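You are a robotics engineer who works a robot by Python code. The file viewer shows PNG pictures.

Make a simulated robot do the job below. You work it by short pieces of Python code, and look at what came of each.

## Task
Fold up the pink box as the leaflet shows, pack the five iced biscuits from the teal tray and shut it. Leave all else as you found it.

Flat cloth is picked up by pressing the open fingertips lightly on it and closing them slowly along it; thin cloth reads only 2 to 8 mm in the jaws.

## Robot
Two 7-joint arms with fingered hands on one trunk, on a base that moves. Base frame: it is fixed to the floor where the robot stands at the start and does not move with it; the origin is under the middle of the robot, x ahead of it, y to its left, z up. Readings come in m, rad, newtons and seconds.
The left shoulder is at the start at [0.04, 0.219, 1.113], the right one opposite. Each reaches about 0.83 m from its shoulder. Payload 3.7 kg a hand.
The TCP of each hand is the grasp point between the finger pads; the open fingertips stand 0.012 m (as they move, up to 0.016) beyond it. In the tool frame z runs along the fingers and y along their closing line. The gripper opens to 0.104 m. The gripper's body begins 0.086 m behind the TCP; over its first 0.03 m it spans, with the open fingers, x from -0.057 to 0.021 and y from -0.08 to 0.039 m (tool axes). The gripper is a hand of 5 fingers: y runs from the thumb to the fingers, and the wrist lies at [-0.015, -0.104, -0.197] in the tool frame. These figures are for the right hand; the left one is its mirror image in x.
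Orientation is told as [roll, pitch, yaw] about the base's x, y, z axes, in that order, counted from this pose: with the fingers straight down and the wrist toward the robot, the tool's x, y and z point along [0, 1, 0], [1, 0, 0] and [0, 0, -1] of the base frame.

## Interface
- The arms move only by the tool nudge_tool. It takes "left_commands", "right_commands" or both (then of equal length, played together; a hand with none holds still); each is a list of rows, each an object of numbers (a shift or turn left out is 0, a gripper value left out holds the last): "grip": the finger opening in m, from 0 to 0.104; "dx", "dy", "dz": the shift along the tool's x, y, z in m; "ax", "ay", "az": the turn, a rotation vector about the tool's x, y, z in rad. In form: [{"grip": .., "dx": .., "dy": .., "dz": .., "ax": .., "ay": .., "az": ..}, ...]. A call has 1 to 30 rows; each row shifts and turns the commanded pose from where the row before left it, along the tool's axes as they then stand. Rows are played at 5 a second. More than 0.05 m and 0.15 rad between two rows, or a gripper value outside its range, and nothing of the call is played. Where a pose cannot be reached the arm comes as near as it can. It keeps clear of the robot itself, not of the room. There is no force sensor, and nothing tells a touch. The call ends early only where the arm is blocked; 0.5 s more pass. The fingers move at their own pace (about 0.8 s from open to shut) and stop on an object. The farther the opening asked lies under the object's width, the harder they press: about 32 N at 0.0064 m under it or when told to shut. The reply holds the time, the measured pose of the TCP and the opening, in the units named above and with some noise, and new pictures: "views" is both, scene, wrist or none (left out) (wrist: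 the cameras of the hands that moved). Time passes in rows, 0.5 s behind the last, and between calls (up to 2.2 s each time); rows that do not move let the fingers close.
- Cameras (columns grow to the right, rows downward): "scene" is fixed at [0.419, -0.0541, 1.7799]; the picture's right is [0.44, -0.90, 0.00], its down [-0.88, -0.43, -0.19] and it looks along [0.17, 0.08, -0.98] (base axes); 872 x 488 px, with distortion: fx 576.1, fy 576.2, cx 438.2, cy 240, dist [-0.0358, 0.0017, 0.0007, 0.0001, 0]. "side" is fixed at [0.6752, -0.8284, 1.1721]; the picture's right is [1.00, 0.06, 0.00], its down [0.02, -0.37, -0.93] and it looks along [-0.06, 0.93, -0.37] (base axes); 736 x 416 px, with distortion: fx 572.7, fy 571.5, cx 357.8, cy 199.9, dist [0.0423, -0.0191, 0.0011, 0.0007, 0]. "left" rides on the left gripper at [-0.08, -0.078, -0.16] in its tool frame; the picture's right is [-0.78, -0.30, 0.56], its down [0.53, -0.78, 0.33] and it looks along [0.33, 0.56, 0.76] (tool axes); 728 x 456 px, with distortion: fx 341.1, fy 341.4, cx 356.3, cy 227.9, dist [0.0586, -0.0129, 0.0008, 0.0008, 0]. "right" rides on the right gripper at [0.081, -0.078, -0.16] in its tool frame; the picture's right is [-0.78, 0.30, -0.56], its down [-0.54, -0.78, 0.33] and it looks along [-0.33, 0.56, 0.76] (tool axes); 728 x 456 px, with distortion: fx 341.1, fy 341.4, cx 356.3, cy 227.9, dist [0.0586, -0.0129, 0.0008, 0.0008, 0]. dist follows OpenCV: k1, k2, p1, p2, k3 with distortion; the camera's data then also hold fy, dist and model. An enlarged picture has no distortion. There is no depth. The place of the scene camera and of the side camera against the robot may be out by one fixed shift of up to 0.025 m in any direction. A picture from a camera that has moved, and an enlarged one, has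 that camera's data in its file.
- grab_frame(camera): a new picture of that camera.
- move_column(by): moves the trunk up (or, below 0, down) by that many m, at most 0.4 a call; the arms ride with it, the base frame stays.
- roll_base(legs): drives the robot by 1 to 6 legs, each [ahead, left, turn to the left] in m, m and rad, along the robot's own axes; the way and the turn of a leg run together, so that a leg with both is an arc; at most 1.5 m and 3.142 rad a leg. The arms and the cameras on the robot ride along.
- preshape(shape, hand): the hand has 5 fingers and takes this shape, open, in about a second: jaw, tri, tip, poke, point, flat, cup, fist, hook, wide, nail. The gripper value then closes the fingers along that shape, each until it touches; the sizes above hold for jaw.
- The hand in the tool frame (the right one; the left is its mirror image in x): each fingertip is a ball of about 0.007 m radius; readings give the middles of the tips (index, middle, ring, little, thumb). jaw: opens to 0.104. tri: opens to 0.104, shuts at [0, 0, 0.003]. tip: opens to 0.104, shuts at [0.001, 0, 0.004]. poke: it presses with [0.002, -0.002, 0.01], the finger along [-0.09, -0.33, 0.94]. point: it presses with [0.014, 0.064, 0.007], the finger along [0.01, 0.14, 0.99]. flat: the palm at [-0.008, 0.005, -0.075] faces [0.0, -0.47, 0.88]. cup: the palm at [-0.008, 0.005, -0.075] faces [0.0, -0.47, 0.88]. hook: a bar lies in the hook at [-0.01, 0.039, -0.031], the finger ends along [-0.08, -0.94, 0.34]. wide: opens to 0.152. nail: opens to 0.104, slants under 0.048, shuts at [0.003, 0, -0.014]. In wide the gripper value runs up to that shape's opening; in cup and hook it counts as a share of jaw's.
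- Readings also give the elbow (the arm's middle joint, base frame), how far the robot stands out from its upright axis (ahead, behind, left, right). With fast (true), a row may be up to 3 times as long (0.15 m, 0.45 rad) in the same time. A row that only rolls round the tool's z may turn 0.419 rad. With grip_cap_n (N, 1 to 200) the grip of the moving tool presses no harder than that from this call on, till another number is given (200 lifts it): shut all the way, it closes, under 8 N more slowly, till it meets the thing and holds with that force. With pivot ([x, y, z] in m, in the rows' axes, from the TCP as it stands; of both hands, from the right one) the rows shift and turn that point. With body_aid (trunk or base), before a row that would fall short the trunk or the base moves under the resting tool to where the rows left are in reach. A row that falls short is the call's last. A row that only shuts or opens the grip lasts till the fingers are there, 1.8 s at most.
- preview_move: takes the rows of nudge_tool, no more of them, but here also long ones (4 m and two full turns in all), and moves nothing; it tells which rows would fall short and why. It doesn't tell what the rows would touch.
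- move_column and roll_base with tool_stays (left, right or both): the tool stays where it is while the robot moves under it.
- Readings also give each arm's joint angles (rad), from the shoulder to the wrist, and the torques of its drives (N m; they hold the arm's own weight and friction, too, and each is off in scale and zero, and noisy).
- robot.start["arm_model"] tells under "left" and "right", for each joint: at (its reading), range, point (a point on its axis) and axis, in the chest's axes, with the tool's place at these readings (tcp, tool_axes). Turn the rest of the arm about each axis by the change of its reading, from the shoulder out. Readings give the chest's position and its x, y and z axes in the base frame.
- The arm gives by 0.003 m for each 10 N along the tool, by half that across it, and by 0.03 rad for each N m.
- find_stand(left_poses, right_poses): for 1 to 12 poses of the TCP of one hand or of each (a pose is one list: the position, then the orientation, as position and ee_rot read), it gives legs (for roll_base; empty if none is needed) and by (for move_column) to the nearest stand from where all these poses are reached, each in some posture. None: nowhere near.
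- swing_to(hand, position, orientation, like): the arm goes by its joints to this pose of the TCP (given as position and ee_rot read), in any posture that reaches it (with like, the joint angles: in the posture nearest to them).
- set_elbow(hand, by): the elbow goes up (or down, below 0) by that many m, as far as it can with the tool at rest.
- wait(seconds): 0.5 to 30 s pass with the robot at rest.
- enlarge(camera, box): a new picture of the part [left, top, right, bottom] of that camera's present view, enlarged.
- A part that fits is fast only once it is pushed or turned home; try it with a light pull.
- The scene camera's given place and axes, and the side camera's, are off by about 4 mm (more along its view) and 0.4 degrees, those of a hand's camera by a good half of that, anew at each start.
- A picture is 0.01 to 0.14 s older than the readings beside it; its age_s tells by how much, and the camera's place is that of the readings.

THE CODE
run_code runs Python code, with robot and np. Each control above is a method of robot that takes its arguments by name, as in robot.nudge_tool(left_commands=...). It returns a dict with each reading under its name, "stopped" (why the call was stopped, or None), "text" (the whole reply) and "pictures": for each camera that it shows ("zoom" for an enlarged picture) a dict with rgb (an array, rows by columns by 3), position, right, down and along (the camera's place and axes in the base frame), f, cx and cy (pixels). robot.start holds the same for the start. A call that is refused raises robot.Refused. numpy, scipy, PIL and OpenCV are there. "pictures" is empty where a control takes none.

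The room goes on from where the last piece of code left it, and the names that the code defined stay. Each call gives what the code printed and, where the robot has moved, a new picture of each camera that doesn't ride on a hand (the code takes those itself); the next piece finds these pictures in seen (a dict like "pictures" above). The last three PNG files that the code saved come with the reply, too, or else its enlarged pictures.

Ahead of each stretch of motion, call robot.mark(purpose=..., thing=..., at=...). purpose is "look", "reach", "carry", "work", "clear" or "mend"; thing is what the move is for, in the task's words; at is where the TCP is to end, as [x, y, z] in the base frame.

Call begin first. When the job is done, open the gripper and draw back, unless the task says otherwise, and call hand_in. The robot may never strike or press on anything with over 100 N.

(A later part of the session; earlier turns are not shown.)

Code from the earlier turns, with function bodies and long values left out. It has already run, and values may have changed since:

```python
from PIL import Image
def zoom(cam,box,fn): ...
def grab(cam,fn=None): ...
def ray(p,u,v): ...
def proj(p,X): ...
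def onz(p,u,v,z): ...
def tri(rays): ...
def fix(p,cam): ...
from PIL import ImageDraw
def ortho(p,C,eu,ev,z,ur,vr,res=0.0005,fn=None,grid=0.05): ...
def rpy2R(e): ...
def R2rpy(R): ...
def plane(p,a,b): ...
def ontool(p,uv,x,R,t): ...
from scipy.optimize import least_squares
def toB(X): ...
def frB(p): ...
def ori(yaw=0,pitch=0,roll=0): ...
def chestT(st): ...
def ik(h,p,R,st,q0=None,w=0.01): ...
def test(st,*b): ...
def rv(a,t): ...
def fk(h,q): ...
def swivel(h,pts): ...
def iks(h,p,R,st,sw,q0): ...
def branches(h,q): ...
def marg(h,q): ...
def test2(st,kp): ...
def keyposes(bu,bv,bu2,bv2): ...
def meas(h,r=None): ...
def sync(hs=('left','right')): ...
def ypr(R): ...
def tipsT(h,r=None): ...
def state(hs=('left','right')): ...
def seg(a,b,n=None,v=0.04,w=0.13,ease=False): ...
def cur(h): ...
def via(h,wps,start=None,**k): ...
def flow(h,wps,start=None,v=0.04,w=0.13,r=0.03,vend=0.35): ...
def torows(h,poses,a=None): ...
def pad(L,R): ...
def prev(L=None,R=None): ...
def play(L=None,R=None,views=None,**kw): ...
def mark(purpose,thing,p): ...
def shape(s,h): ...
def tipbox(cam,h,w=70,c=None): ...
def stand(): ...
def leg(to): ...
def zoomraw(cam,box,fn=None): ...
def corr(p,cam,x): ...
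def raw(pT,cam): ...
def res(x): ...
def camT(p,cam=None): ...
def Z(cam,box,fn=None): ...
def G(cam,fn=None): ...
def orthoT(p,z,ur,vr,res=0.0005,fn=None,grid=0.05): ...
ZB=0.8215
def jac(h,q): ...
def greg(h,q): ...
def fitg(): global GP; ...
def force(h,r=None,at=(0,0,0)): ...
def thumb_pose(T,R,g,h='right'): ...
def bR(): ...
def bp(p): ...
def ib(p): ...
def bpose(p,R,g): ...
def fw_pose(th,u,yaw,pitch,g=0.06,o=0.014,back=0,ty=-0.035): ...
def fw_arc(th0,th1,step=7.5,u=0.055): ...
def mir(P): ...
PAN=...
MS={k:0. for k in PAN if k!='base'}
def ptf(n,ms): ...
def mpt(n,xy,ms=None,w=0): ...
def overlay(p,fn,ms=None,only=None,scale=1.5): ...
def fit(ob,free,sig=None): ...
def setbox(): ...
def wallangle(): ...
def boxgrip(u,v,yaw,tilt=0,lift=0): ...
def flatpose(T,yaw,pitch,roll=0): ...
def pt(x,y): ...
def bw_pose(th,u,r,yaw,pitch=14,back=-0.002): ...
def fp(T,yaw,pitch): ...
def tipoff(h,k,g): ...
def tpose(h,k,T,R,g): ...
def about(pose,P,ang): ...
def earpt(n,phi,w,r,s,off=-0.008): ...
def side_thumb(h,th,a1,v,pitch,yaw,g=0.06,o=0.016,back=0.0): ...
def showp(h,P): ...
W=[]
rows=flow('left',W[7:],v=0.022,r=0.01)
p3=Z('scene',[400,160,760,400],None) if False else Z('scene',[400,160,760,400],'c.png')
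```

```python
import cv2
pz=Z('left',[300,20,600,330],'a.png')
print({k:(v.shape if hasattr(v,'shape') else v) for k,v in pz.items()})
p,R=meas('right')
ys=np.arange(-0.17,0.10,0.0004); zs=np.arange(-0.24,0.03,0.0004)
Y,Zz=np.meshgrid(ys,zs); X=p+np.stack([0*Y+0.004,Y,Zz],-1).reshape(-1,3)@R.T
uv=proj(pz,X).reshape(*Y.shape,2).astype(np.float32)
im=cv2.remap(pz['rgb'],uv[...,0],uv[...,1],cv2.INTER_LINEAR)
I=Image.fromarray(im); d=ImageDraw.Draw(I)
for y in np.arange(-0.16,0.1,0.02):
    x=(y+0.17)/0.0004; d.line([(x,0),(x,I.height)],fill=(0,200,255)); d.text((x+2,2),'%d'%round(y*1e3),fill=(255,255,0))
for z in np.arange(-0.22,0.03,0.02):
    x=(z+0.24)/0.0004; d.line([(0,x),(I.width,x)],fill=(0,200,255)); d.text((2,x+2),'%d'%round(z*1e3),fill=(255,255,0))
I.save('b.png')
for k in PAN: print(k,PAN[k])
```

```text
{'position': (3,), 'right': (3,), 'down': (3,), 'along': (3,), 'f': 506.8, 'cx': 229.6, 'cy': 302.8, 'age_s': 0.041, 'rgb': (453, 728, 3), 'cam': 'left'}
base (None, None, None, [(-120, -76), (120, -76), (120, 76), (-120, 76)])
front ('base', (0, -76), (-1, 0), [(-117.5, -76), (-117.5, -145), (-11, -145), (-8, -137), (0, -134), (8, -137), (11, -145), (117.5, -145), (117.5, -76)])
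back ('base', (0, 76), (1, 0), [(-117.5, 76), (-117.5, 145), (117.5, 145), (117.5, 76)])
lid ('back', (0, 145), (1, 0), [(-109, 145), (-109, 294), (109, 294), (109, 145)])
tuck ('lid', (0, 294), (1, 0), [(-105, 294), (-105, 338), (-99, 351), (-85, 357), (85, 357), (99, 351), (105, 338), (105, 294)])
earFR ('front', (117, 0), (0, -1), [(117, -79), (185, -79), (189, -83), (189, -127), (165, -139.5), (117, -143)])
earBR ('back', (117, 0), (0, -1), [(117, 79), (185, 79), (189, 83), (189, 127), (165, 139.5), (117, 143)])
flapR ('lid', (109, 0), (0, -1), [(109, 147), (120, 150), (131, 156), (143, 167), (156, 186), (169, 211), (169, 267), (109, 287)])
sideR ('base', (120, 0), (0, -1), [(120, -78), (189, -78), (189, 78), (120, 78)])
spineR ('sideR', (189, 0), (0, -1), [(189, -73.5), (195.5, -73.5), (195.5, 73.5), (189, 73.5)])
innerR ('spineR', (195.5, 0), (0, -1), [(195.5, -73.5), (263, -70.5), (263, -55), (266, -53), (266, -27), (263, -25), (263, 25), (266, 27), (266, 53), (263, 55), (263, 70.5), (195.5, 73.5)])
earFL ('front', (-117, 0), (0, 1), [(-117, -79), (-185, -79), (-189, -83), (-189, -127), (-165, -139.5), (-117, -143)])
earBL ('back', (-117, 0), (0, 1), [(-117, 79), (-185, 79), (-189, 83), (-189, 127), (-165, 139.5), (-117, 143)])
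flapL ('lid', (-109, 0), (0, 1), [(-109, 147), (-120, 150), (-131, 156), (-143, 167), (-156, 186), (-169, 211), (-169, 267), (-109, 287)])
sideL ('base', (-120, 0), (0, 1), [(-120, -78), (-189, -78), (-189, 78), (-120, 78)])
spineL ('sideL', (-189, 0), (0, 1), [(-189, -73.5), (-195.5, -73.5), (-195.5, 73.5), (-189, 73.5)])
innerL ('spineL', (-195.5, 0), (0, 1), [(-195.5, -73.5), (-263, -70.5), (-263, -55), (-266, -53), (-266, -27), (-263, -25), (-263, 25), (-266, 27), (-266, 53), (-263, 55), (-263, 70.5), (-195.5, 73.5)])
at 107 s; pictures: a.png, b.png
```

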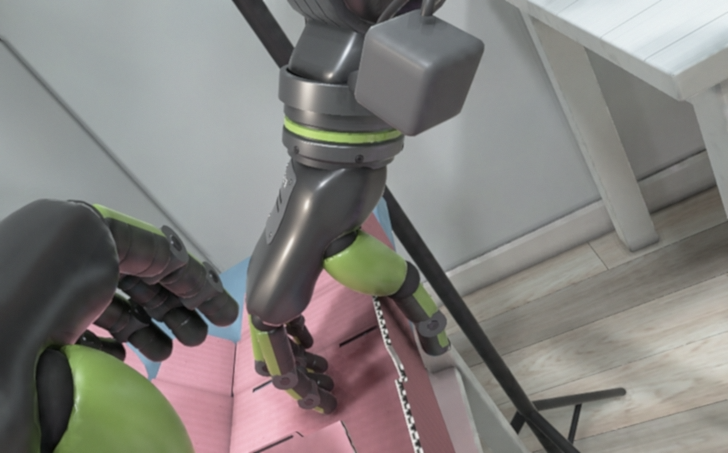

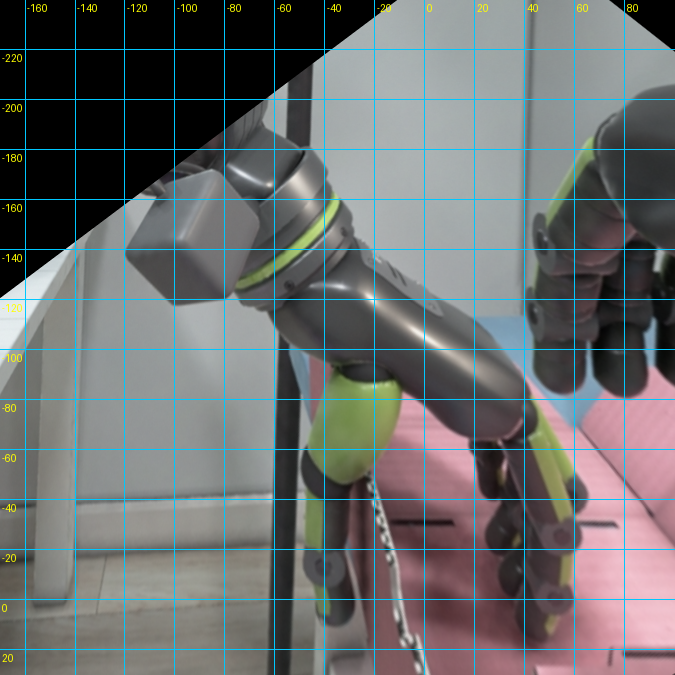

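```python
def spheres(h,P):
    p,R,g=P; f=min(g,0.104)/0.104; S=[]
    def cap(nm,a,b,ra,rb,n=5):
        for t in np.linspace(0,1,n): S.append((nm,np.array(a)*(1-t)+np.array(b)*t,ra*(1-t)+rb*t))
    for nm,x,dz,dy in (('index',0.006,0,0),('middle',-0.011,0,0),('ring',-0.027,-0.004,0.001),('little',-0.0425,-0.016,0.002)):
        tip=(x,g/2+0.0073+dy,0.004+dz); dip=(x,0.019+0.043*f,-0.011+dz*0.8); pip=(x,0.033+0.026*f+dz*0.3,-0.033+dz*0.5); mcp=(x,0.028,-0.072)
        cap(nm+'Tip',tip,tip,0.007,0.007,1); cap(nm+'1',tip,dip,0.007,0.008,3); cap(nm+'2',dip,pip,0.008,0.0085,4); cap(nm+'3',pip,mcp,0.0085,0.009)
    tip=(0,-(g/2+0.0073),0.003); ip=(0,-(0.016+0.043*f),-0.014); mc=(0.002,-(0.029+0.02*f),-0.052); mm=(0.004,-(0.024+0.01*f),-0.070)
    cap('thumbTip',tip,tip,0.007,0.007,1); cap('thumb1',tip,ip,0.0075,0.0085,3); cap('thumb2',ip,mc,0.0085,0.011); cap('thumb3',mc,mm,0.012,0.018,3)
    for x in (0.006,-0.017,-0.040): cap('palm',(x,0.022,-0.082),(x*0.5-0.008,-0.04,-0.120),0.016,0.02,6)
    cap('wrist',(-0.015,-0.052,-0.138),(-0.015,-0.104,-0.197),0.029,0.036,4); cap('cam',(0.088,-0.088,-0.174),(0.088,-0.088,-0.174),0.026,0.026,1)
    m=np.array([-1 if h=='left' else 1,1,1])
    return [s[0] for s in S],np.array([p+R@(s[1]*m) for s in S]),np.array([s[2] for s in S])
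from matplotlib.path import Path as MPath
def pdist(n,X,ms):
    R,t=ptf(n,ms); L=(X-t)@R*1e3; P=np.array(PAN[n][3],float); A=P; B=np.roll(P,-1,0)
    tt=np.clip(((L[:,None,:2]-A)*(B-A)).sum(-1)/((B-A)**2).sum(-1),0,1); d=np.linalg.norm(L[:,None,:2]-(A+tt[...,None]*(B-A)),axis=-1).min(1)
    d[MPath(P).contains_points(L[:,:2])]=0
    return np.hypot(d,np.maximum(0,np.abs(L[:,2])-1.5))
def clear(h,P,ms=None,thr=8,skip=(),pr=True):
    ms=ms or MS; nm,X,r=spheres(h,P); out=[]
    for n in PAN:
        if n in skip: continue
        d=pdist(n,X,ms)-r*1e3; i=d.argmin()
        if d[i]<thr: out.append('%s:%s %.0f'%(n,nm[i],d[i]))
    d=(X[:,2]-ZB-r)*1e3; i=d.argmin()
    if d[i]<thr: out.append('table:%s %.0f'%(nm[i],d[i]))
    if pr: print('   ',', '.join(out))
    return out
def two(h,Th,Ix,roll):
    """pose with the thumb tip at Th and the index tip at Ix (box frame)"""
    Th=np.array(Th);Ix=np.array(Ix)
    def f(x):
        R=ori(x[0],x[1],roll); return (R@(tipoff(h,'index',x[2])-tipoff(h,'thumb',x[2]))-(Ix-Th))*1e3
    s=least_squares(f,[0,20,0.08]); return s.x
for roll in (10,20,30):
  for w,ph,dv in ((53,0,0.004),(70,5,0),(86,12,0)):
    Ix=earpt('earBR',ph,w,0.030,0.050,-0.0085-dv); Th=[0.113,0.002,0.010]
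    y,pt,g=two('right',Th,Ix,roll); P=tpose('right','thumb',Th,ori(y,pt,roll),g)
    print('roll',roll,'w',w,np.round(Ix*1e3),'yaw %.0f pitch %.0f g %.3f'%(y,pt,g)); ms=dict(MS); ms.update(back=w,earBR=ph,front=80,earFR=-3); clear('right',P,ms)
```

```text
Traceback (most recent call last):
  File "code77", line 14, in <module>
    from matplotlib.path import Path as MPath
ModuleNotFoundError: No module named 'matplotlib'
at 107 s; pictures: none, as the robot has not moved
```

```python
def pdist(n,X,ms):
    R,t=ptf(n,ms); L=(X-t)@R*1e3; P=np.array(PAN[n][3],float); A=P; B=np.roll(P,-1,0)
    tt=np.clip(((L[:,None,:2]-A)*(B-A)).sum(-1)/((B-A)**2).sum(-1),0,1); d=np.linalg.norm(L[:,None,:2]-(A+tt[...,None]*(B-A)),axis=-1).min(1)
    x=L[:,0:1]; y=L[:,1:2]; cr=((A[:,1]>y)!=(B[:,1]>y))&(x<(B[:,0]-A[:,0])*(y-A[:,1])/(B[:,1]-A[:,1]+1e-12)+A[:,0])
    d[cr.sum(1)%2==1]=0
    return np.hypot(d,np.maximum(0,np.abs(L[:,2])-1.5))
def clear(h,P,ms=None,thr=8,skip=(),pr=True):
    ms=ms or MS; nm,X,r=spheres(h,P); out=[]
    for n in PAN:
        if n in skip: continue
        d=pdist(n,X,ms)-r*1e3; i=d.argmin()
        if d[i]<thr: out.append('%s:%s %.0f'%(n,nm[i],d[i]))
    d=(X[:,2]-ZB-r)*1e3; i=d.argmin()
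    if d[i]<thr: out.append('table:%s %.0f'%(nm[i],d[i]))
    if pr: print('   ',', '.join(out))
    return out
def two(h,Th,Ix,roll):
    """pose with the thumb tip at Th and the index tip at Ix (box frame)"""
    Th=np.array(Th);Ix=np.array(Ix)
    def f(x):
        R=ori(x[0],x[1],roll); return (R@(tipoff(h,'index',x[2])-tipoff(h,'thumb',x[2]))-(Ix-Th))*1e3
    s=least_squares(f,[0,20,0.08]); return s.x
for roll in (10,20,30):
  for w,ph,dv in ((53,0,0.004),(70,5,0),(86,12,0)):
    Ix=earpt('earBR',ph,w,0.030,0.050,-0.0085-dv); Th=[0.113,0.002,0.010]
    y,pt,g=two('right',Th,Ix,roll); P=tpose('right','thumb',Th,ori(y,pt,roll),g)
    print('roll',roll,'w',w,np.round(Ix*1e3),'yaw %.0f pitch %.0f g %.3f'%(y,pt,g)); ms=dict(MS); ms.update(back=w,earBR=ph,front=80,earFR=-3); clear('right',P,ms)
```

```text
roll 10 w 53 [147. 116.  34.] yaw -18 pitch 12 g 0.107
    base:thumb1 -0, earBR:middle1 -8, sideR:thumb1 2, table:thumb1 3
roll 10 w 70 [148.  99.  46.] yaw -20 pitch 20 g 0.094
    base:thumb1 -0, earBR:index1 -8, sideR:thumb1 2, table:thumb1 3
roll 10 w 86 [148.  82.  51.] yaw -23 pitch 26 g 0.081
    base:thumb1 -0, earBR:middle1 -8, flapR:index2 7, sideR:thumb1 2, table:thumb1 3
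roll 20 w 53 [147. 116.  34.] yaw -15 pitch 12 g 0.107
    base:thumb1 -0, earBR:ring1 -8, sideR:thumb1 2, table:thumb1 3
roll 20 w 70 [148.  99.  46.] yaw -16 pitch 20 g 0.094
    base:thumb1 -0, earBR:index1 -8, sideR:thumb1 2, table:thumb1 3
roll 20 w 86 [148.  82.  51.] yaw -18 pitch 26 g 0.081
    base:thumb1 -0, earBR:ring1 -7, sideR:thumb1 2, table:thumb1 3
roll 30 w 53 [147. 116.  34.] yaw -13 pitch 12 g 0.107
    base:thumb1 -0, earBR:middle2 -8, sideR:thumb1 2, table:thumb1 3
roll 30 w 70 [148.  99.  46.] yaw -12 pitch 21 g 0.094
    base:thumb1 -0, earBR:index1 -8, sideR:thumb1 2, table:thumb1 3
roll 30 w 86 [148.  82.  51.] yaw -13 pitch 28 g 0.081
    base:thumb1 -0, earBR:middle2 -8, sideR:thumb1 2, table:thumb1 3
at 107 s; pictures: none, as the robot has not moved
```

```python
from scipy.optimize import brentq
def gaps(h,P,ms,panel,names):
    nm,X,r=spheres(h,P); d=pdist(panel,X,ms)-r*1e3
    return {k:round(min(d[i] for i in range(len(nm)) if nm[i].startswith(k)),1) for k in names}
def touch_g(Th,R,ms,want=0.0):
    gs=np.arange(0.125,0.04,-0.0005)
    for g in gs:
        if gaps('right',tpose('right','thumb',Th,R,g),ms,'earBR',['index'])['index']<=want: return g
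    return None
for Th,yaw,roll in (([0.14,0.018,0.010],5,20),([0.15,0.018,0.010],10,20),([0.14,0.018,0.010],10,30),([0.145,0.018,0.010],15,30),([0.15,0.018,0.010],5,10)):
  print(Th,yaw,roll)
  for w,ph,pt,want in ((53,0,14,3),(70,5,21,0),(86,10,26,0)):
    ms=dict(MS); ms.update(back=w,earBR=ph,front=80,earFR=-3); R=ori(yaw,pt,roll); g=touch_g(Th,R,ms,want)
    if g is None: print('none'); continue
    P=tpose('right','thumb',Th,R,g)
    print('  w',w,'g %.3f'%g,'index',np.round(ib(P[0]+P[1]@tipoff('right','index',g))*1e3),gaps('right',P,ms,'earBR',['index','middle','ring','little']),[x for x in clear('right',P,ms,thr=12,pr=False) if 'thumb1' not in x and 'earBR' not in x])
```

```text
[0.14, 0.018, 0.01] 5 20
  w 53 g 0.099 index [134. 128.  37.] {'index': np.float64(2.7), 'middle': np.float64(3.4), 'ring': np.float64(5.7), 'little': np.float64(11.3)} ['flapR:index2 1']
  w 70 g 0.081 index [138. 108.  43.] {'index': np.float64(-0.2), 'middle': np.float64(1.2), 'ring': np.float64(5.0), 'little': np.float64(9.2)} ['flapR:index2 5']
  w 86 g 0.061 index [139.  87.  42.] {'index': np.float64(-0.3), 'middle': np.float64(2.3), 'ring': np.float64(5.6), 'little': np.float64(8.5)} ['flapR:index2 9']
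[0.15, 0.018, 0.01] 10 20
  w 53 g 0.099 index [134. 128.  37.] {'index': np.float64(2.9), 'middle': np.float64(4.9), 'ring': np.float64(8.5), 'little': np.float64(15.3)} ['flapR:index2 1']
  w 70 g 0.080 index [140. 107.  43.] {'index': np.float64(-0.1), 'middle': np.float64(2.8), 'ring': np.float64(8.3), 'little': np.float64(13.6)} ['flapR:index2 7']
  w 86 g 0.059 index [143.  85.  42.] {'index': np.float64(-0.3), 'middle': np.float64(4.1), 'ring': np.float64(8.9), 'little': np.float64(13.6)} []
[0.14, 0.018, 0.01] 10 30
  w 53 g 0.099 index [129. 128.  36.] {'index': np.float64(2.7), 'middle': np.float64(3.8), 'ring': np.float64(6.1), 'little': np.float64(9.6)} ['flapR:index2 2']
  w 70 g 0.079 index [136. 106.  41.] {'index': np.float64(-0.2), 'middle': np.float64(2.1), 'ring': np.float64(4.5), 'little': np.float64(9.6)} ['flapR:index2 11']
  w 86 g 0.059 index [139.  85.  40.] {'index': np.float64(-0.1), 'middle': np.float64(3.1), 'ring': np.float64(5.5), 'little': np.float64(12.3)} []
[0.145, 0.018, 0.01] 15 30
  w 53 g 0.100 index [124. 128.  36.] {'index': np.float64(2.9), 'middle': np.float64(5.5), 'ring': np.float64(6.5), 'little': np.float64(11.2)} ['back:index1 11', 'flapR:index2 -1']
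  w 70 g 0.078 index [133. 105.  41.] {'index': np.float64(-0.3), 'middle': np.float64(2.8), 'ring': np.float64(5.7), 'little': np.float64(10.8)} ['flapR:index2 9']
  w 86 g 0.058 index [138.  84.  40.] {'index': np.float64(0.0), 'middle': np.float64(4.0), 'ring': np.float64(7.8), 'little': np.float64(14.8)} []
[0.15, 0.018, 0.01] 5 10
  w 53 g 0.099 index [139. 128.  37.] {'index': np.float64(2.8), 'middle': np.float64(3.7), 'ring': np.float64(7.8), 'little': np.float64(14.7)} ['flapR:index2 1']
  w 70 g 0.081 index [142. 108.  44.] {'index': np.float64(-0.0), 'middle': np.float64(2.5), 'ring': np.float64(7.0), 'little': np.float64(12.4)} ['flapR:index2 3']
  w 86 g 0.062 index [144.  87.  43.] {'index': np.float64(-0.1), 'middle': np.float64(3.7), 'ring': np.float64(8.0), 'little': np.float64(11.8)} ['flapR:index2 6']
at 107 s; pictures: none, as the robot has not moved
```

```python
ThR=np.array([0.15,0.018,0.010])
ms=dict(MS); ms.update(back=53,earBR=-1,front=80,earFR=-3,sideL=49,spineL=0,innerL=33,earBL=75,earFL=76)
for yaw,g in ((-3,0.1),(-3,0.104),(-6,0.102),(0,0.102)):
    R=ori(yaw,14,20); print(yaw,g,np.round(ib(tpose('right','thumb',ThR,R,g)[0]+bR()@R@tipoff('right','index',g))*1e3))
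    for dz in (0.05,0.04,0.03,0.02,0.01,0):
        P=tpose('right','thumb',ThR+[0,0,dz],R,g); print('   ',dz,[x for x in clear('right',P,ms,thr=12,pr=False) if 'thumb1' not in x])
WL=[side_thumb('left',90,40,-0.04,28,-85),side_thumb('left',72,33,-0.04,30,-85),side_thumb('left',52,33,-0.036,33,-85,back=0.006),
    tpose('left','index',[-0.165,-0.025,0.160],ori(-86,38),0.064),tpose('left','index',[-0.205,-0.012,0.150],ori(-88,45),0.07)]
for P in WL: showp('left',P); clear('left',P,ms)
c=cur('right'); up=(c[0]+bR()@np.array([0.004,-0.005,0.10]),c[1],0.064)
hov=tpose('right','thumb',ThR+[0,0,0.06],ori(-4,14,20),0.102)
mid=tpose('right','thumb',[0.115,-0.04,0.105],ori(-2,8,10),0.085)
rl=flow('left',WL,v=0.03,r=0.015); rr=flow('right',[up,mid,hov],v=0.04,r=0.02)
print(len(rl),len(rr))
for P in rr: clear('right',P,ms)
RR=[cur('right')]*5+rr
prev(L=rl,R=RR)
```

```text
-3 0.1 [159. 129.  37.]
    0.05 ['flapR:indexTip 4']
    0.04 ['flapR:indexTip 6']
    0.03 ['flapR:index1 8']
    0.02 ['earBR:indexTip 7', 'flapR:index1 12']
    0.01 ['earBR:index1 5']
    0 ['earBR:index2 4']
-3 0.104 [160. 133.  38.]
    0.05 ['flapR:indexTip 2']
    0.04 ['flapR:index1 4']
    0.03 ['flapR:index1 6']
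    0.02 ['earBR:indexTip 11', 'flapR:index2 11']
    0.01 ['earBR:index1 9']
    0 ['earBR:index2 7']
-6 0.102 [166. 130.  38.]
    0.05 ['flapR:indexTip 7']
    0.04 ['flapR:index1 10']
    0.03 []
    0.02 ['earBR:indexTip 9']
    0.01 ['earBR:index1 7']
    0 ['earBR:index1 6']
0 0.102 [154. 131.  38.]
    0.05 ['flapR:indexTip -0']
    0.04 ['flapR:indexTip 0']
    0.03 ['flapR:index1 2']
    0.02 ['earBR:middleTip 9', 'flapR:index1 6']
    0.01 ['earBR:index1 7', 'flapR:index2 10']
    0 ['earBR:index2 6']
tcp [-58. -37. 141.] thumb [-90. -40. 121.] index [-23. -40. 155.] little [-32.   8. 170.] wrist [-243.  -38.  266.]
    
tcp [-104.  -37.  147.] thumb [-135.  -40.  125.] index [-70. -40. 162.] little [-79.   8. 177.] wrist [-293.  -39.  265.]
    
tcp [-153.  -33.  135.] thumb [-182.  -36.  112.] index [-119.  -36.  152.] little [-130.   11.  167.] wrist [-348.  -35.  244.]
    innerL:thumb1 -4
tcp [-199.  -21.  139.] thumb [-228.  -23.  112.] index [-165.  -25.  160.] little [-176.   23.  174.] wrist [-403.  -21.  230.]
    
tcp [-238.   -7.  123.] thumb [-266.   -8.   91.] index [-205.  -12.  150.] little [-216.   36.  163.] wrist [-451.    0.  189.]
    
9 8
    front:thumb2 -5
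    front:thumb1 -2
    
    
    
    
    
    flapR:indexTip 7
every row is in reach
left fingertips at the last pose, as now bent (base frame): [[0.436, -0.077, 0.968], [0.447, -0.064, 0.969], [0.456, -0.05, 0.972], [0.46, -0.034, 0.982], [0.399, -0.036, 0.916]]
right fingertips at the last pose, as now bent (base frame): [[0.788, -0.238, 0.912], [0.799, -0.25, 0.906], [0.809, -0.263, 0.904], [0.821, -0.277, 0.91], [0.733, -0.288, 0.893]]
at 107 s; pictures: scene, side
```

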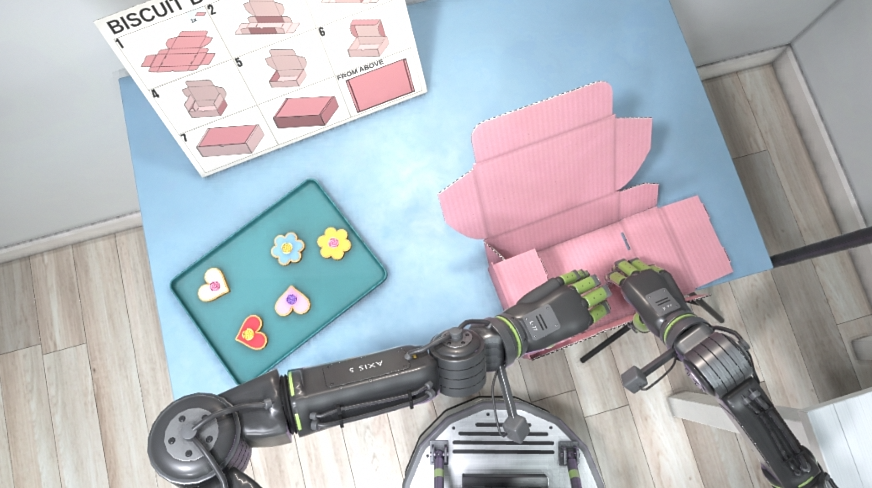

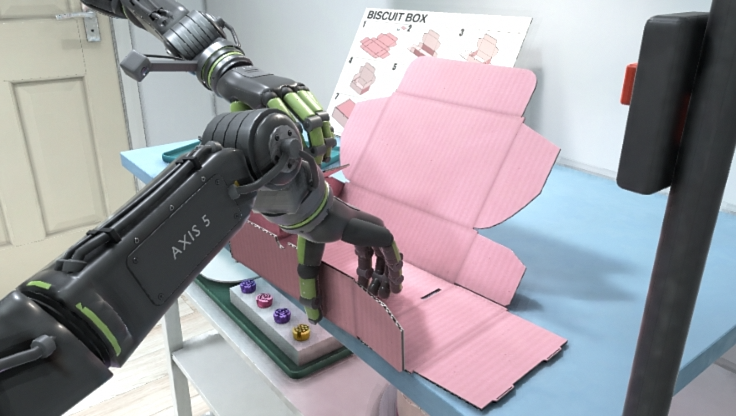

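```python
c=cur('right'); up0=(c[0]+bR()@np.array([0.001,-0.010,0.03]),c[1],0.062); up=(c[0]+bR()@np.array([0.004,-0.012,0.10]),c[1],0.064)
hov=tpose('right','thumb',ThR+[0,-0.008,0.055],ori(-6,14,20),0.102)
rl=flow('left',WL,v=0.026,r=0.015); rr=flow('right',[up0,up,mid,hov],v=0.04,r=0.015)
RR=[cur('right')]*6+rr
mark('reach','pink box: left inner wall and back wall',rl[-1][0])
r=play(L=rl,R=RR); state(); print(force('right'),force('left'))
p1=Z('scene',[330,130,780,400],'a.png')
p2=Z('side',[200,20,620,416],'b.png')
p3=G('left','c.png'); p4=G('right','d.png')
```

```text
t 111.2 stopped None base [-0.2505 -0.5479] hd -15.6 chest z 1.213
left p [-0.3032 -0.1273  0.9443] ypr [-82.4  45.    0. ] dev mm [ 2.2 -1.  -0.1] deg 0.08 grip 0.0695 jaw
   q [1.356, 1.295, -2.051, 1.957, 0.482, 0.574, 0.585] tq [7.95, 2.84, 4.56, 2.85, 0.42, 0.96, -0.01] elb [-0.7145 -0.2755  1.1822]
   tips [[-5.6, 40.5, 3.3], [11.1, 42.0, 4.4], [26.5, 43.3, -0.2], [43.4, 43.5, -13.4], [0.0, -43.0, 3.0]]
right p [ 0.086  -0.0162  0.8992] ypr [-0.4 13.7 20. ] dev mm [ 0.9 -0.6 -3.3] deg 0.33 grip 0.1012 jaw
   q [0.529, 0.447, -0.298, 1.51, 0.834, -1.004, 0.119] tq [13.24, 3.13, 3.72, 6.27, 0.2, 0.88, 0.07] elb [ 0.1399 -0.4505  0.9701]
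   tips [[6.3, 57.3, 2.8], [-11.2, 57.9, 4.1], [-27.2, 59.5, 0.4], [-42.6, 53.2, -17.1], [-0.3, -57.9, 1.9]]
[ 0.1  0.1 -0.3] [ 0.2 -0.   0.1]
at 111 s; pictures: scene, side, b.png, c.png, d.png
```

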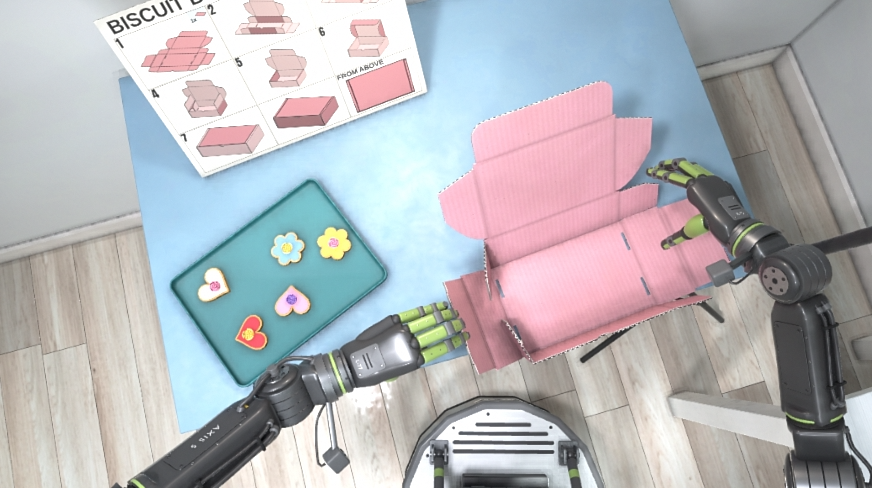

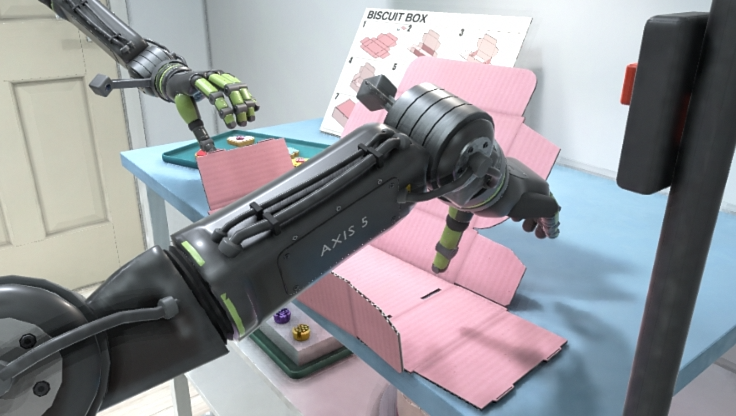

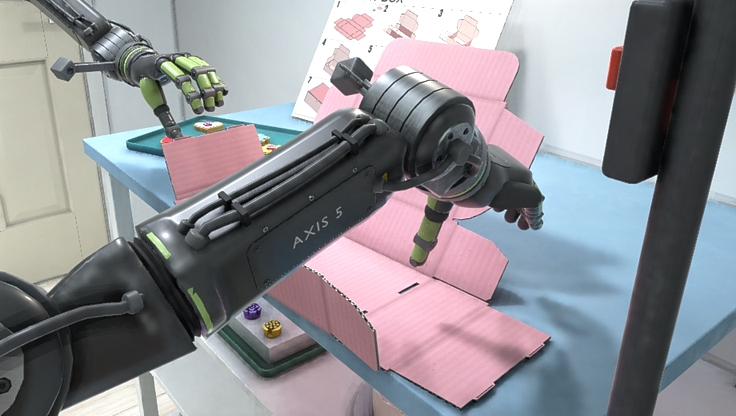

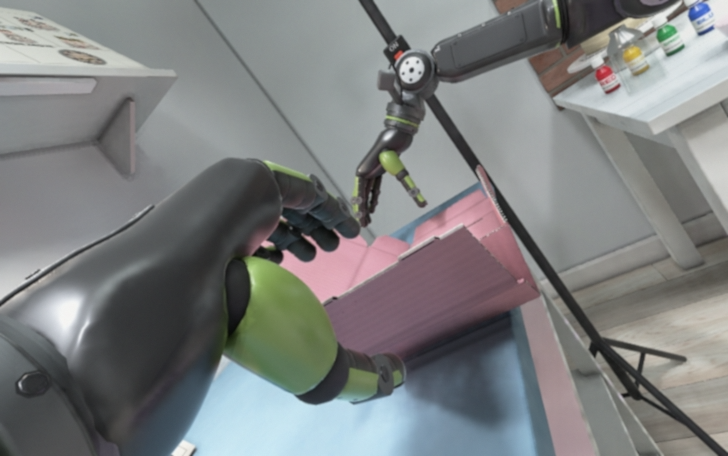

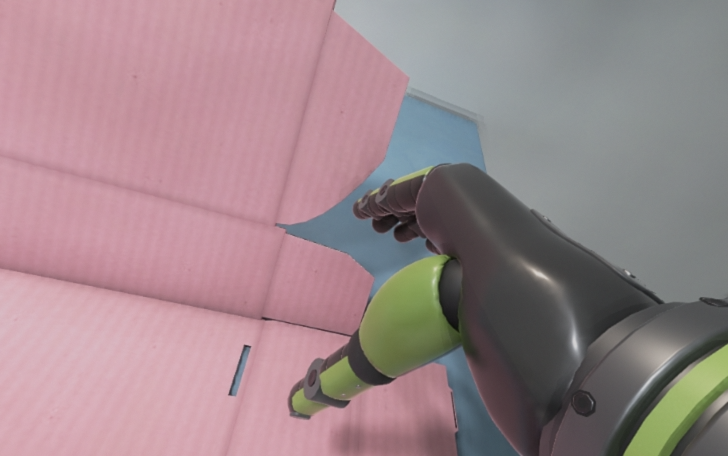

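```python
MS.update(back=53,earBR=-1,front=80,earFR=-5,sideL=49,spineL=0,innerL=25,earBL=75,earFL=76)
p1=Z('scene',[420,160,760,390],'a.png'); overlay(p1,'a.png')
overlay(p2,'b.png'); overlay(p3,'c.png')
```

```text
at 111 s; pictures: a.png, b.png, c.png
```

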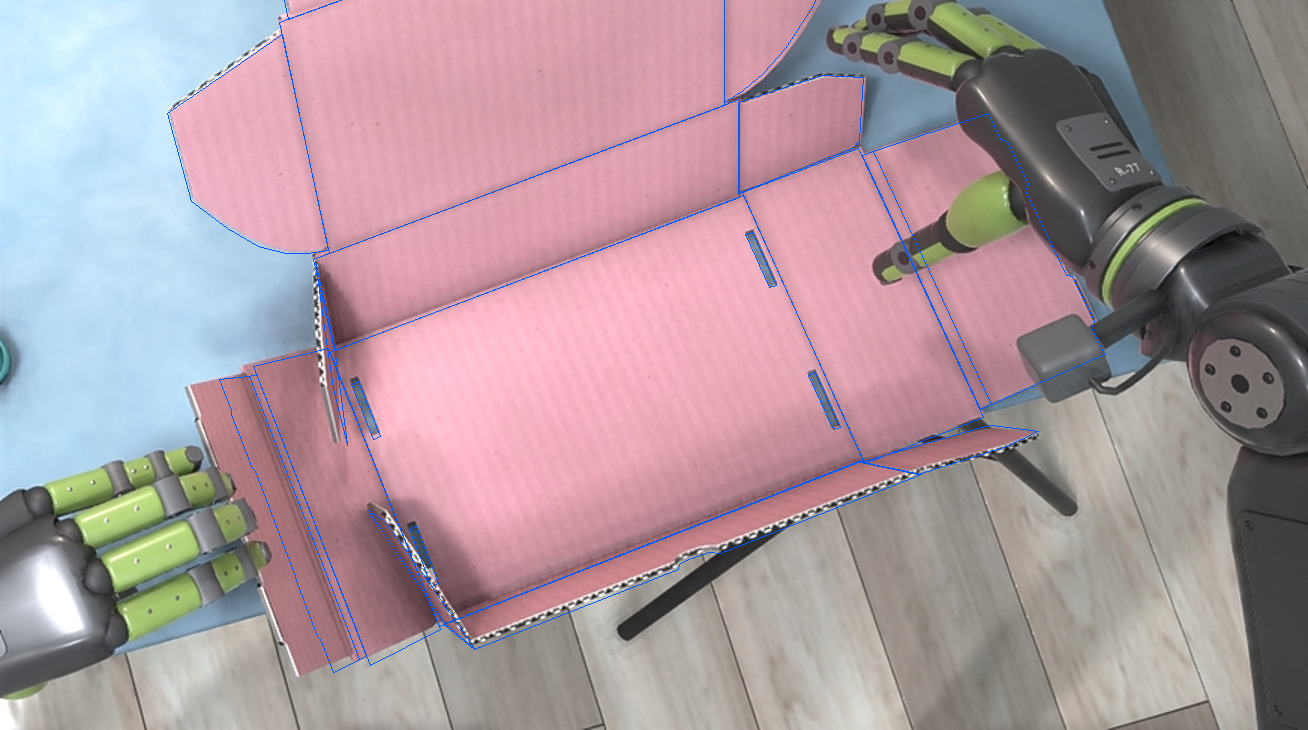

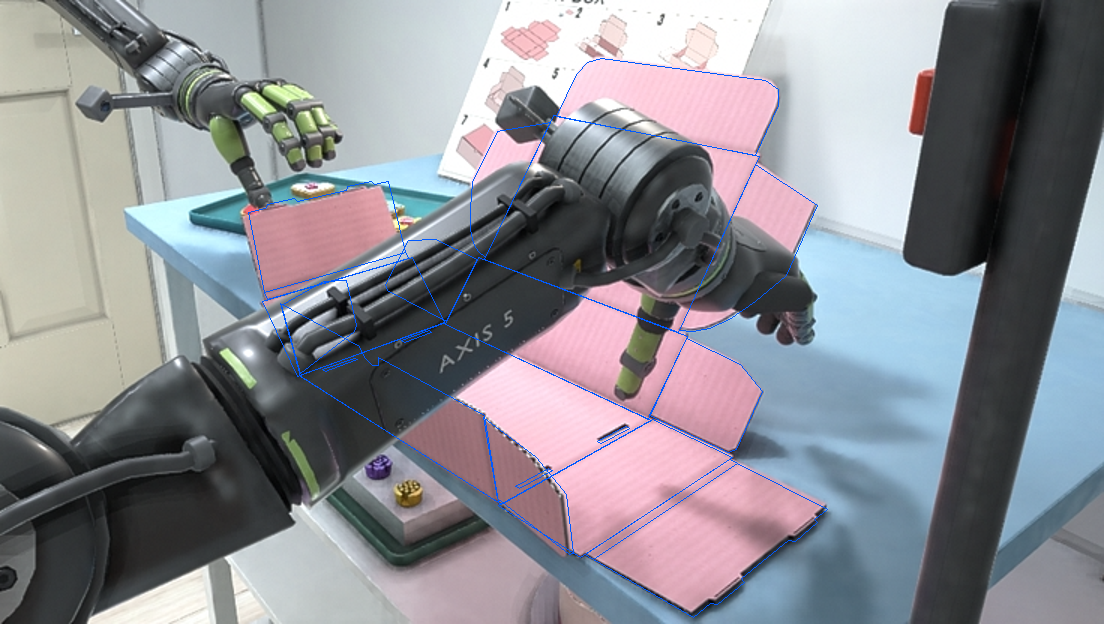

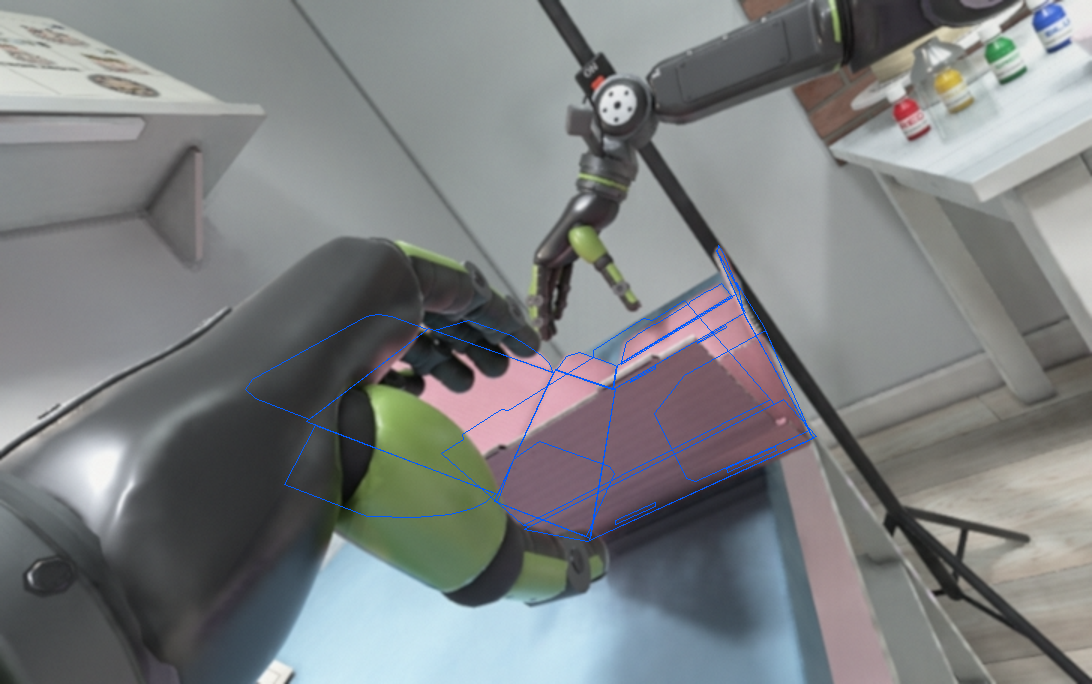

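```python
s=lambda x,y:(np.array([x,y])/1.5-0.5)
ob=[(p1,s(190,385),'innerL',(-263,70.5),1),(p1,s(299,675),'innerL',(-263,-70.5),1),(p1,s(245,366),'sideL',(-189,78),1),
    (p2,s(243,209),'innerL',(-263,-70.5),1),(p2,s(381,186),'innerL',(-263,70.5),1),
    (p1,s(760,259),'base',(114,40),1.5),(p1,s(824,399),'base',(114,-40),1.5),(p1,s(363,406),'base',(-114,40),1.5),
    (p1,s(474,642),'front',(-117.5,-145)),(p1,s(169,112),'flapL',(-169,267),1.5),(p1,s(864,77),'earBR',(189,127),1.5),(p1,s(371,503),'earFL',(-189,-83)),(p1,s(336,441),'earBL',(-189,83)),(p1,s(316,257),'back',(-117.5,145))]
fit(ob,['u','v','yaw','sideL','innerL','front','back','earFL','earBL'])
overlay(p1,'a.png'); overlay(p4,'b.png')
```

```text
{'u': -70.0, 'v': -94.3, 'yaw': 5.3, 'sideL': 46.2, 'innerL': 17.2, 'front': 80.9, 'back': 53.5, 'earFL': 78.7, 'earBL': 71.5} res mm [0.3 1.4 2.1 5.3 1.6 0.5 0.8 0.9 2.1 0.4 0.7 0.5 1.3 2. ]
at 111 s; pictures: a.png, b.png
```

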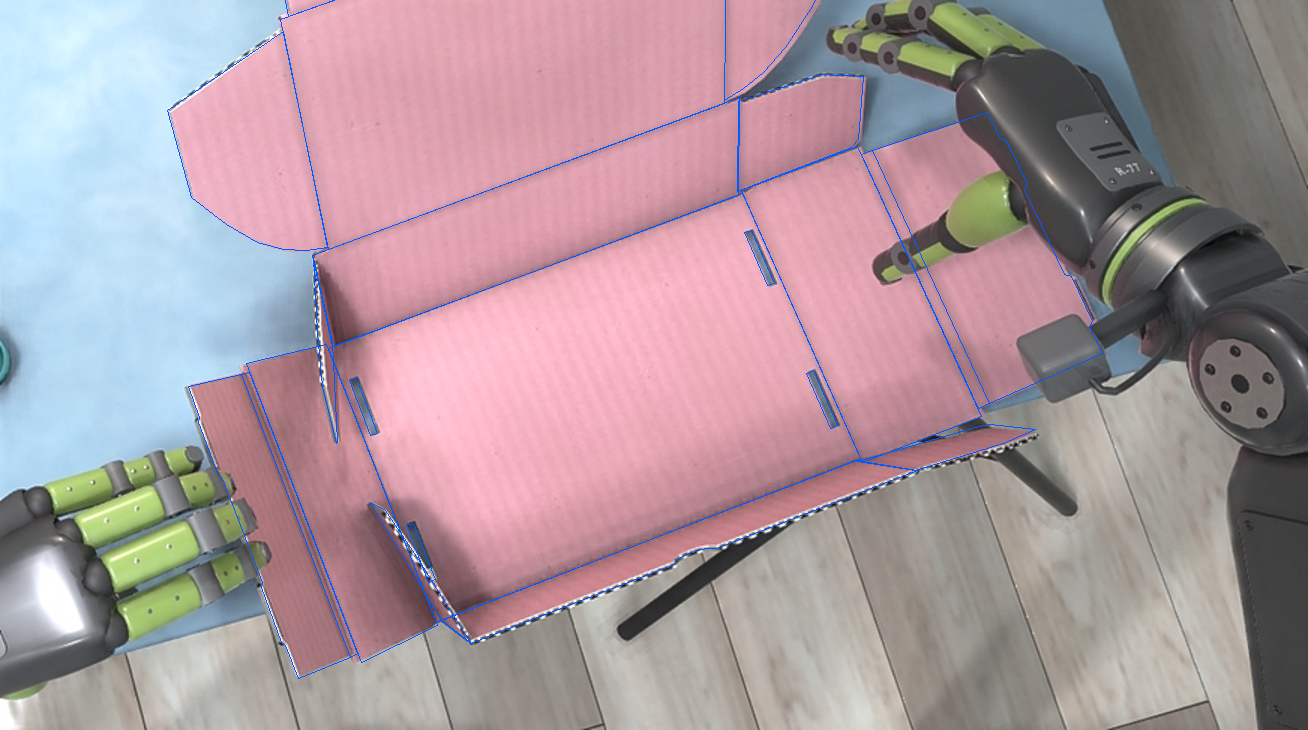

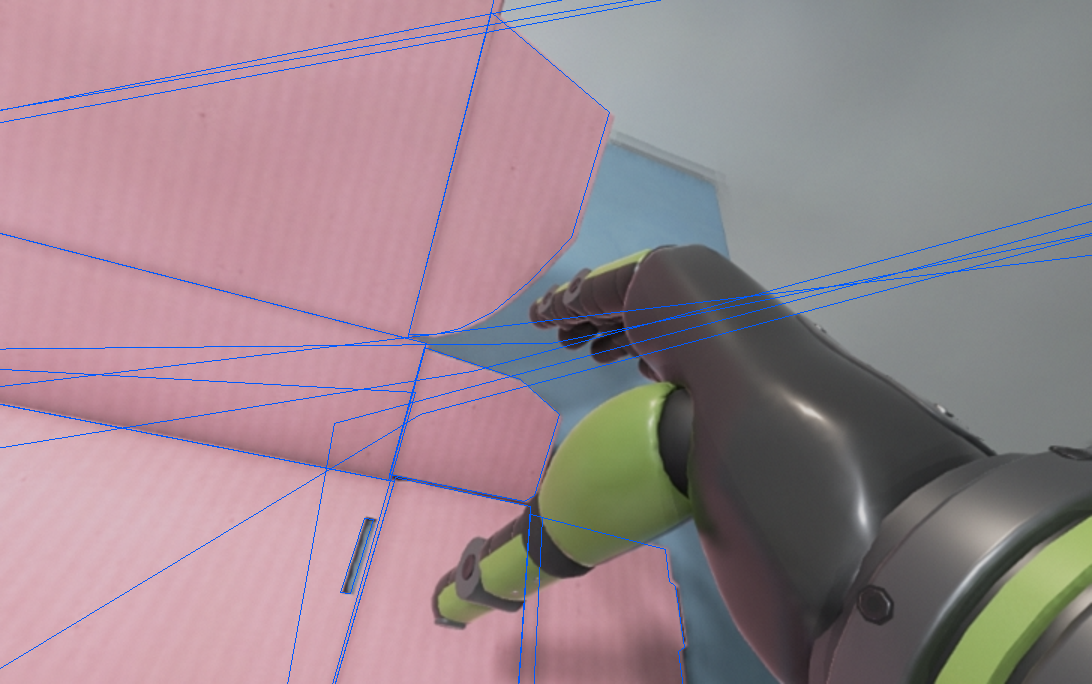

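```python
setbox()
def fing_pt(th,a,r=0.052,back=0.0,split=0.45):
    t0=np.radians(th); t1=np.radians(th+a*split); t=np.radians(th+a)
    H=np.array([0.12+0.069*np.cos(t0)+0.0065*np.cos(t1),0.0015+0.069*np.sin(t0)+0.0065*np.sin(t1)])
    return H+r*np.array([np.cos(t),np.sin(t)])+(0.0085+back)*np.array([np.sin(t),-np.cos(t)])
def side_fing(h,th,a,pitch,g=None,v=-0.012,r=0.052,back=0.0,yaw=90,thu=0.1287):
    """index tip on the inner wall's outer face; g None: the thumb rests on the outer wall"""
    sx=-1 if h=='left' else 1; F=fing_pt(th,a,r,back)
    if g is None: g=(thu-F[0]+0.001*np.sin(np.radians(pitch)))/np.cos(np.radians(pitch))-0.0146
    return tpose(h,'index',[sx*F[0],v,F[1]],ori(sx*yaw,pitch),g)
FL=[(46,17,48,0.07,0.010),(58,22,47,0.07,0),(74,27,46,0.07,0),(90,32,45,0.07,0),(90,55,43,0.07,0),(90,75,39,0.069,0),(90,92,33,None,0),(90,110,24,None,0),(90,128,15,None,0),(90,146,8,None,0),(90,163,3,None,0),(90,180,0,None,0)]
WF=[]
for th,a,pt,g,bk in FL:
    P=side_fing('left',th,a,pt,g,back=bk); WF.append(P); print(th,a,'g %.3f'%P[2],end=' '); showp('left',P)
    ms=dict(MS); ms.update(sideL=th,spineL=a*0.45,innerL=a*0.55,back=86,earBL=90,earFL=90); clear('left',P,ms,thr=5)
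pre=tpose('left','index',[-0.222,-0.012,0.125],ori(-90,47),0.07)
rl=flow('left',[pre,WF[0]],v=0.02,r=0.01)
for P in rl: clear('left',P)
prev(L=rl+flow('left',WF[1:],start=WF[0],v=0.02,r=0.01))
def rhold(yaw,pitch,g,dz,Th=None): return tpose('right','thumb',(ThR if Th is None else Th)+[0,0,dz],ori(yaw,pitch,20),g)
rr=flow('right',[rhold(-6,14,0.102,0.025),rhold(-6,14,0.102,-0.005)],v=0.02,r=0.01)
for P in rr: clear('right',P)
prev(R=rr+seg(rr[-1],rhold(9,26,0.06,-0.005),n=8))
```

```text
46 17 g 0.070 tcp [-243.   -6.   66.] thumb [-269.   -6.   32.] index [-212.  -12.   94.] little [-222.   36.  107.] wrist [-459.    9.  120.]
    
58 22 g 0.070 tcp [-208.   -6.   88.] thumb [-235.   -6.   55.] index [-176.  -12.  116.] little [-186.   36.  129.] wrist [-423.    9.  146.]
    innerL:middleTip -0
74 27 g 0.070 tcp [-170.   -6.   99.] thumb [-197.   -6.   67.] index [-138.  -12.  127.] little [-148.   36.  140.] wrist [-384.    9.  161.]
    innerL:indexTip 0
90 32 g 0.070 tcp [-131.   -6.   98.] thumb [-159.   -6.   66.] index [-98. -12. 125.] little [-107.   36.  139.] wrist [-344.    9.  164.]
    innerL:indexTip -0
90 55 g 0.070 tcp [-113.   -6.   87.] thumb [-142.   -6.   56.] index [-80. -12. 113.] little [-88.  36. 127.] wrist [-324.    9.  160.]
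    innerL:indexTip 0
90 75 g 0.069 tcp [-103.   -6.   74.] thumb [-134.   -6.   46.] index [-68. -12.  98.] little [-76.  37. 112.] wrist [-308.    9.  162.]
    sideL:thumb1 5, innerL:indexTip 0
90 92 g 0.064 tcp [-99.  -6.  64.] thumb [-130.   -6.   40.] index [-63. -12.  82.] little [-70.  36.  97.] wrist [-293.    9.  173.]
    earFL:thumb1 4, sideL:thumb1 1, innerL:indexTip 0
90 110 g 0.057 tcp [-98.  -6.  54.] thumb [-130.   -6.   37.] index [-63. -12.  65.] little [-67.  37.  81.] wrist [-273.    9.  192.]
    earFL:thumb1 4, sideL:thumb1 1, innerL:indexTip 0
90 128 g 0.048 tcp [-100.   -6.   44.] thumb [-129.   -6.   33.] index [-68. -12.  49.] little [-70.  36.  65.] wrist [-251.    9.  208.]
    earFL:thumb1 3, sideL:thumb1 0, innerL:middleTip 0
90 146 g 0.037 tcp [-104.   -6.   35.] thumb [-129.   -6.   29.] index [-78. -12.  35.] little [-78.  37.  51.] wrist [-234.    9.  216.]
    earFL:thumb1 3, sideL:thumb1 -0, innerL:middleTip 0
90 163 g 0.024 tcp [-110.   -6.   28.] thumb [-129.   -6.   24.] index [-90. -12.  25.] little [-89.  37.  41.] wrist [-224.    9.  219.]
    earFL:thumb1 3, sideL:thumb1 -0, innerL:middleTip 0
90 180 g 0.009 tcp [-117.   -6.   24.] thumb [-129.   -6.   21.] index [-105.  -12.   20.] little [-102.   37.   36.] wrist [-221.    9.  221.]
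    earFL:thumb1 3, earBL:middleTip 3, sideL:thumb1 -0, innerL:indexTip -0
    
    
    innerL:indexTip 7
    
    
every row is in reach
left fingertips at the last pose, as now bent (base frame): [[0.533, -0.165, 0.841], [0.546, -0.154, 0.841], [0.558, -0.143, 0.845], [0.569, -0.132, 0.858], [0.477, -0.103, 0.842]]
    
    
    earBR:indexTip 8
    earBR:index1 7, sideR:thumb1 2, table:thumb1 5
    earBR:index2 5, sideR:thumb1 -5, table:thumb1 -2
every row is in reach
right fingertips at the last pose, as now bent (base frame): [[0.774, -0.234, 0.865], [0.787, -0.242, 0.859], [0.801, -0.252, 0.857], [0.808, -0.273, 0.864], [0.705, -0.313, 0.816]]
at 111 s; pictures: scene, side
```

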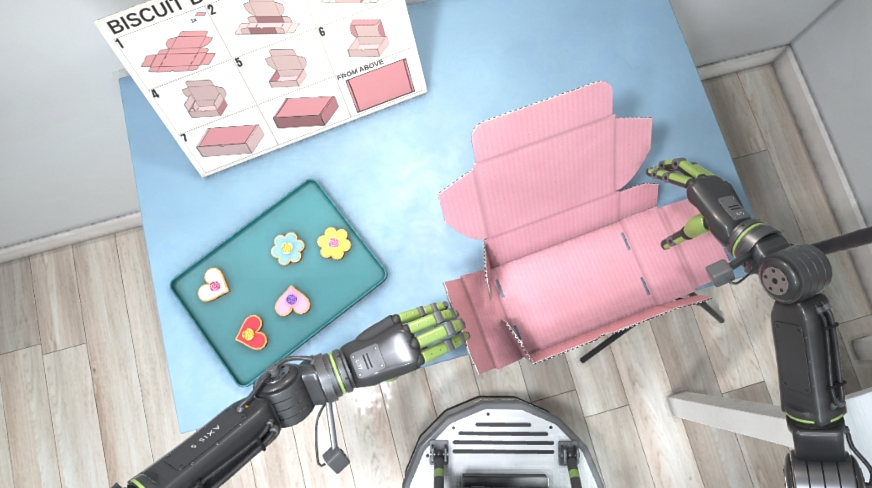

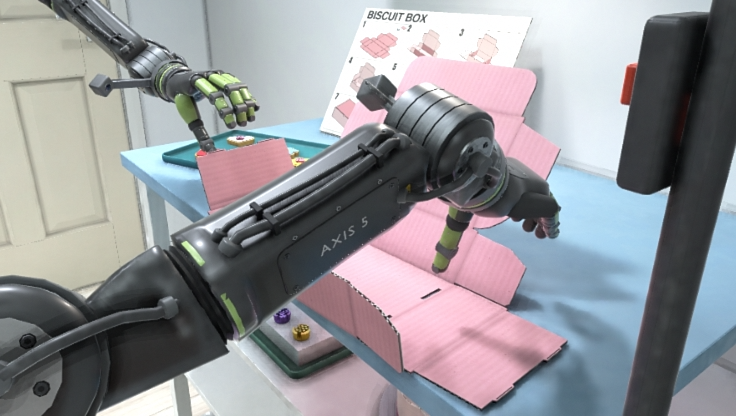

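```python
mark('reach','pink box: back wall and left inner wall',rr[-1][0])
r=play(L=rl,R=rr); state(); print(force('right',at=tipoff('right','thumb',0.102)),force('left'))
p1=Z('scene',[420,130,800,390],'a.png')
p2=Z('side',[200,20,620,416],'b.png'); p4=G('right','d.png')
```

```text
t 112.7 stopped None base [-0.2505 -0.5479] hd -15.6 chest z 1.2123
left p [-0.3104 -0.1252  0.8869] ypr [-84.6  47.8  -0.1] dev mm [ 1.1 -2.4 -0.1] deg 0.19 grip 0.0695 jaw
   q [1.178, 1.176, -2.03, 1.737, 0.529, 0.782, 0.464] tq [8.83, 4.64, 4.06, 2.74, 0.43, 1.04, -0.02] elb [-0.6971 -0.2548  1.1509]
   tips [[-5.6, 40.5, 3.3], [11.1, 42.0, 4.4], [26.5, 43.3, -0.2], [43.4, 43.5, -13.4], [0.0, -43.0, 3.0]]
right p [ 0.0857 -0.0054  0.846 ] ypr [-0.8 14.  20. ] dev mm [1.6 1.3 3.5] deg 0.14 grip 0.1015 jaw
   q [0.508, 0.4, -0.321, 1.354, 0.848, -0.862, 0.012] tq [9.57, 2.56, 1.15, 3.5, 0.02, -0.07, -0.11] elb [ 0.127  -0.4468  0.9653]
   tips [[5.8, 58.3, 1.9], [-11.2, 57.9, 4.1], [-27.2, 59.5, 0.4], [-42.6, 53.2, -17.1], [-0.3, -59.3, 2.0]]
[2.  1.  7.4] [ 0.6 -0.1 -0. ]
at 113 s; pictures: scene, side, a.png, b.png, d.png
```

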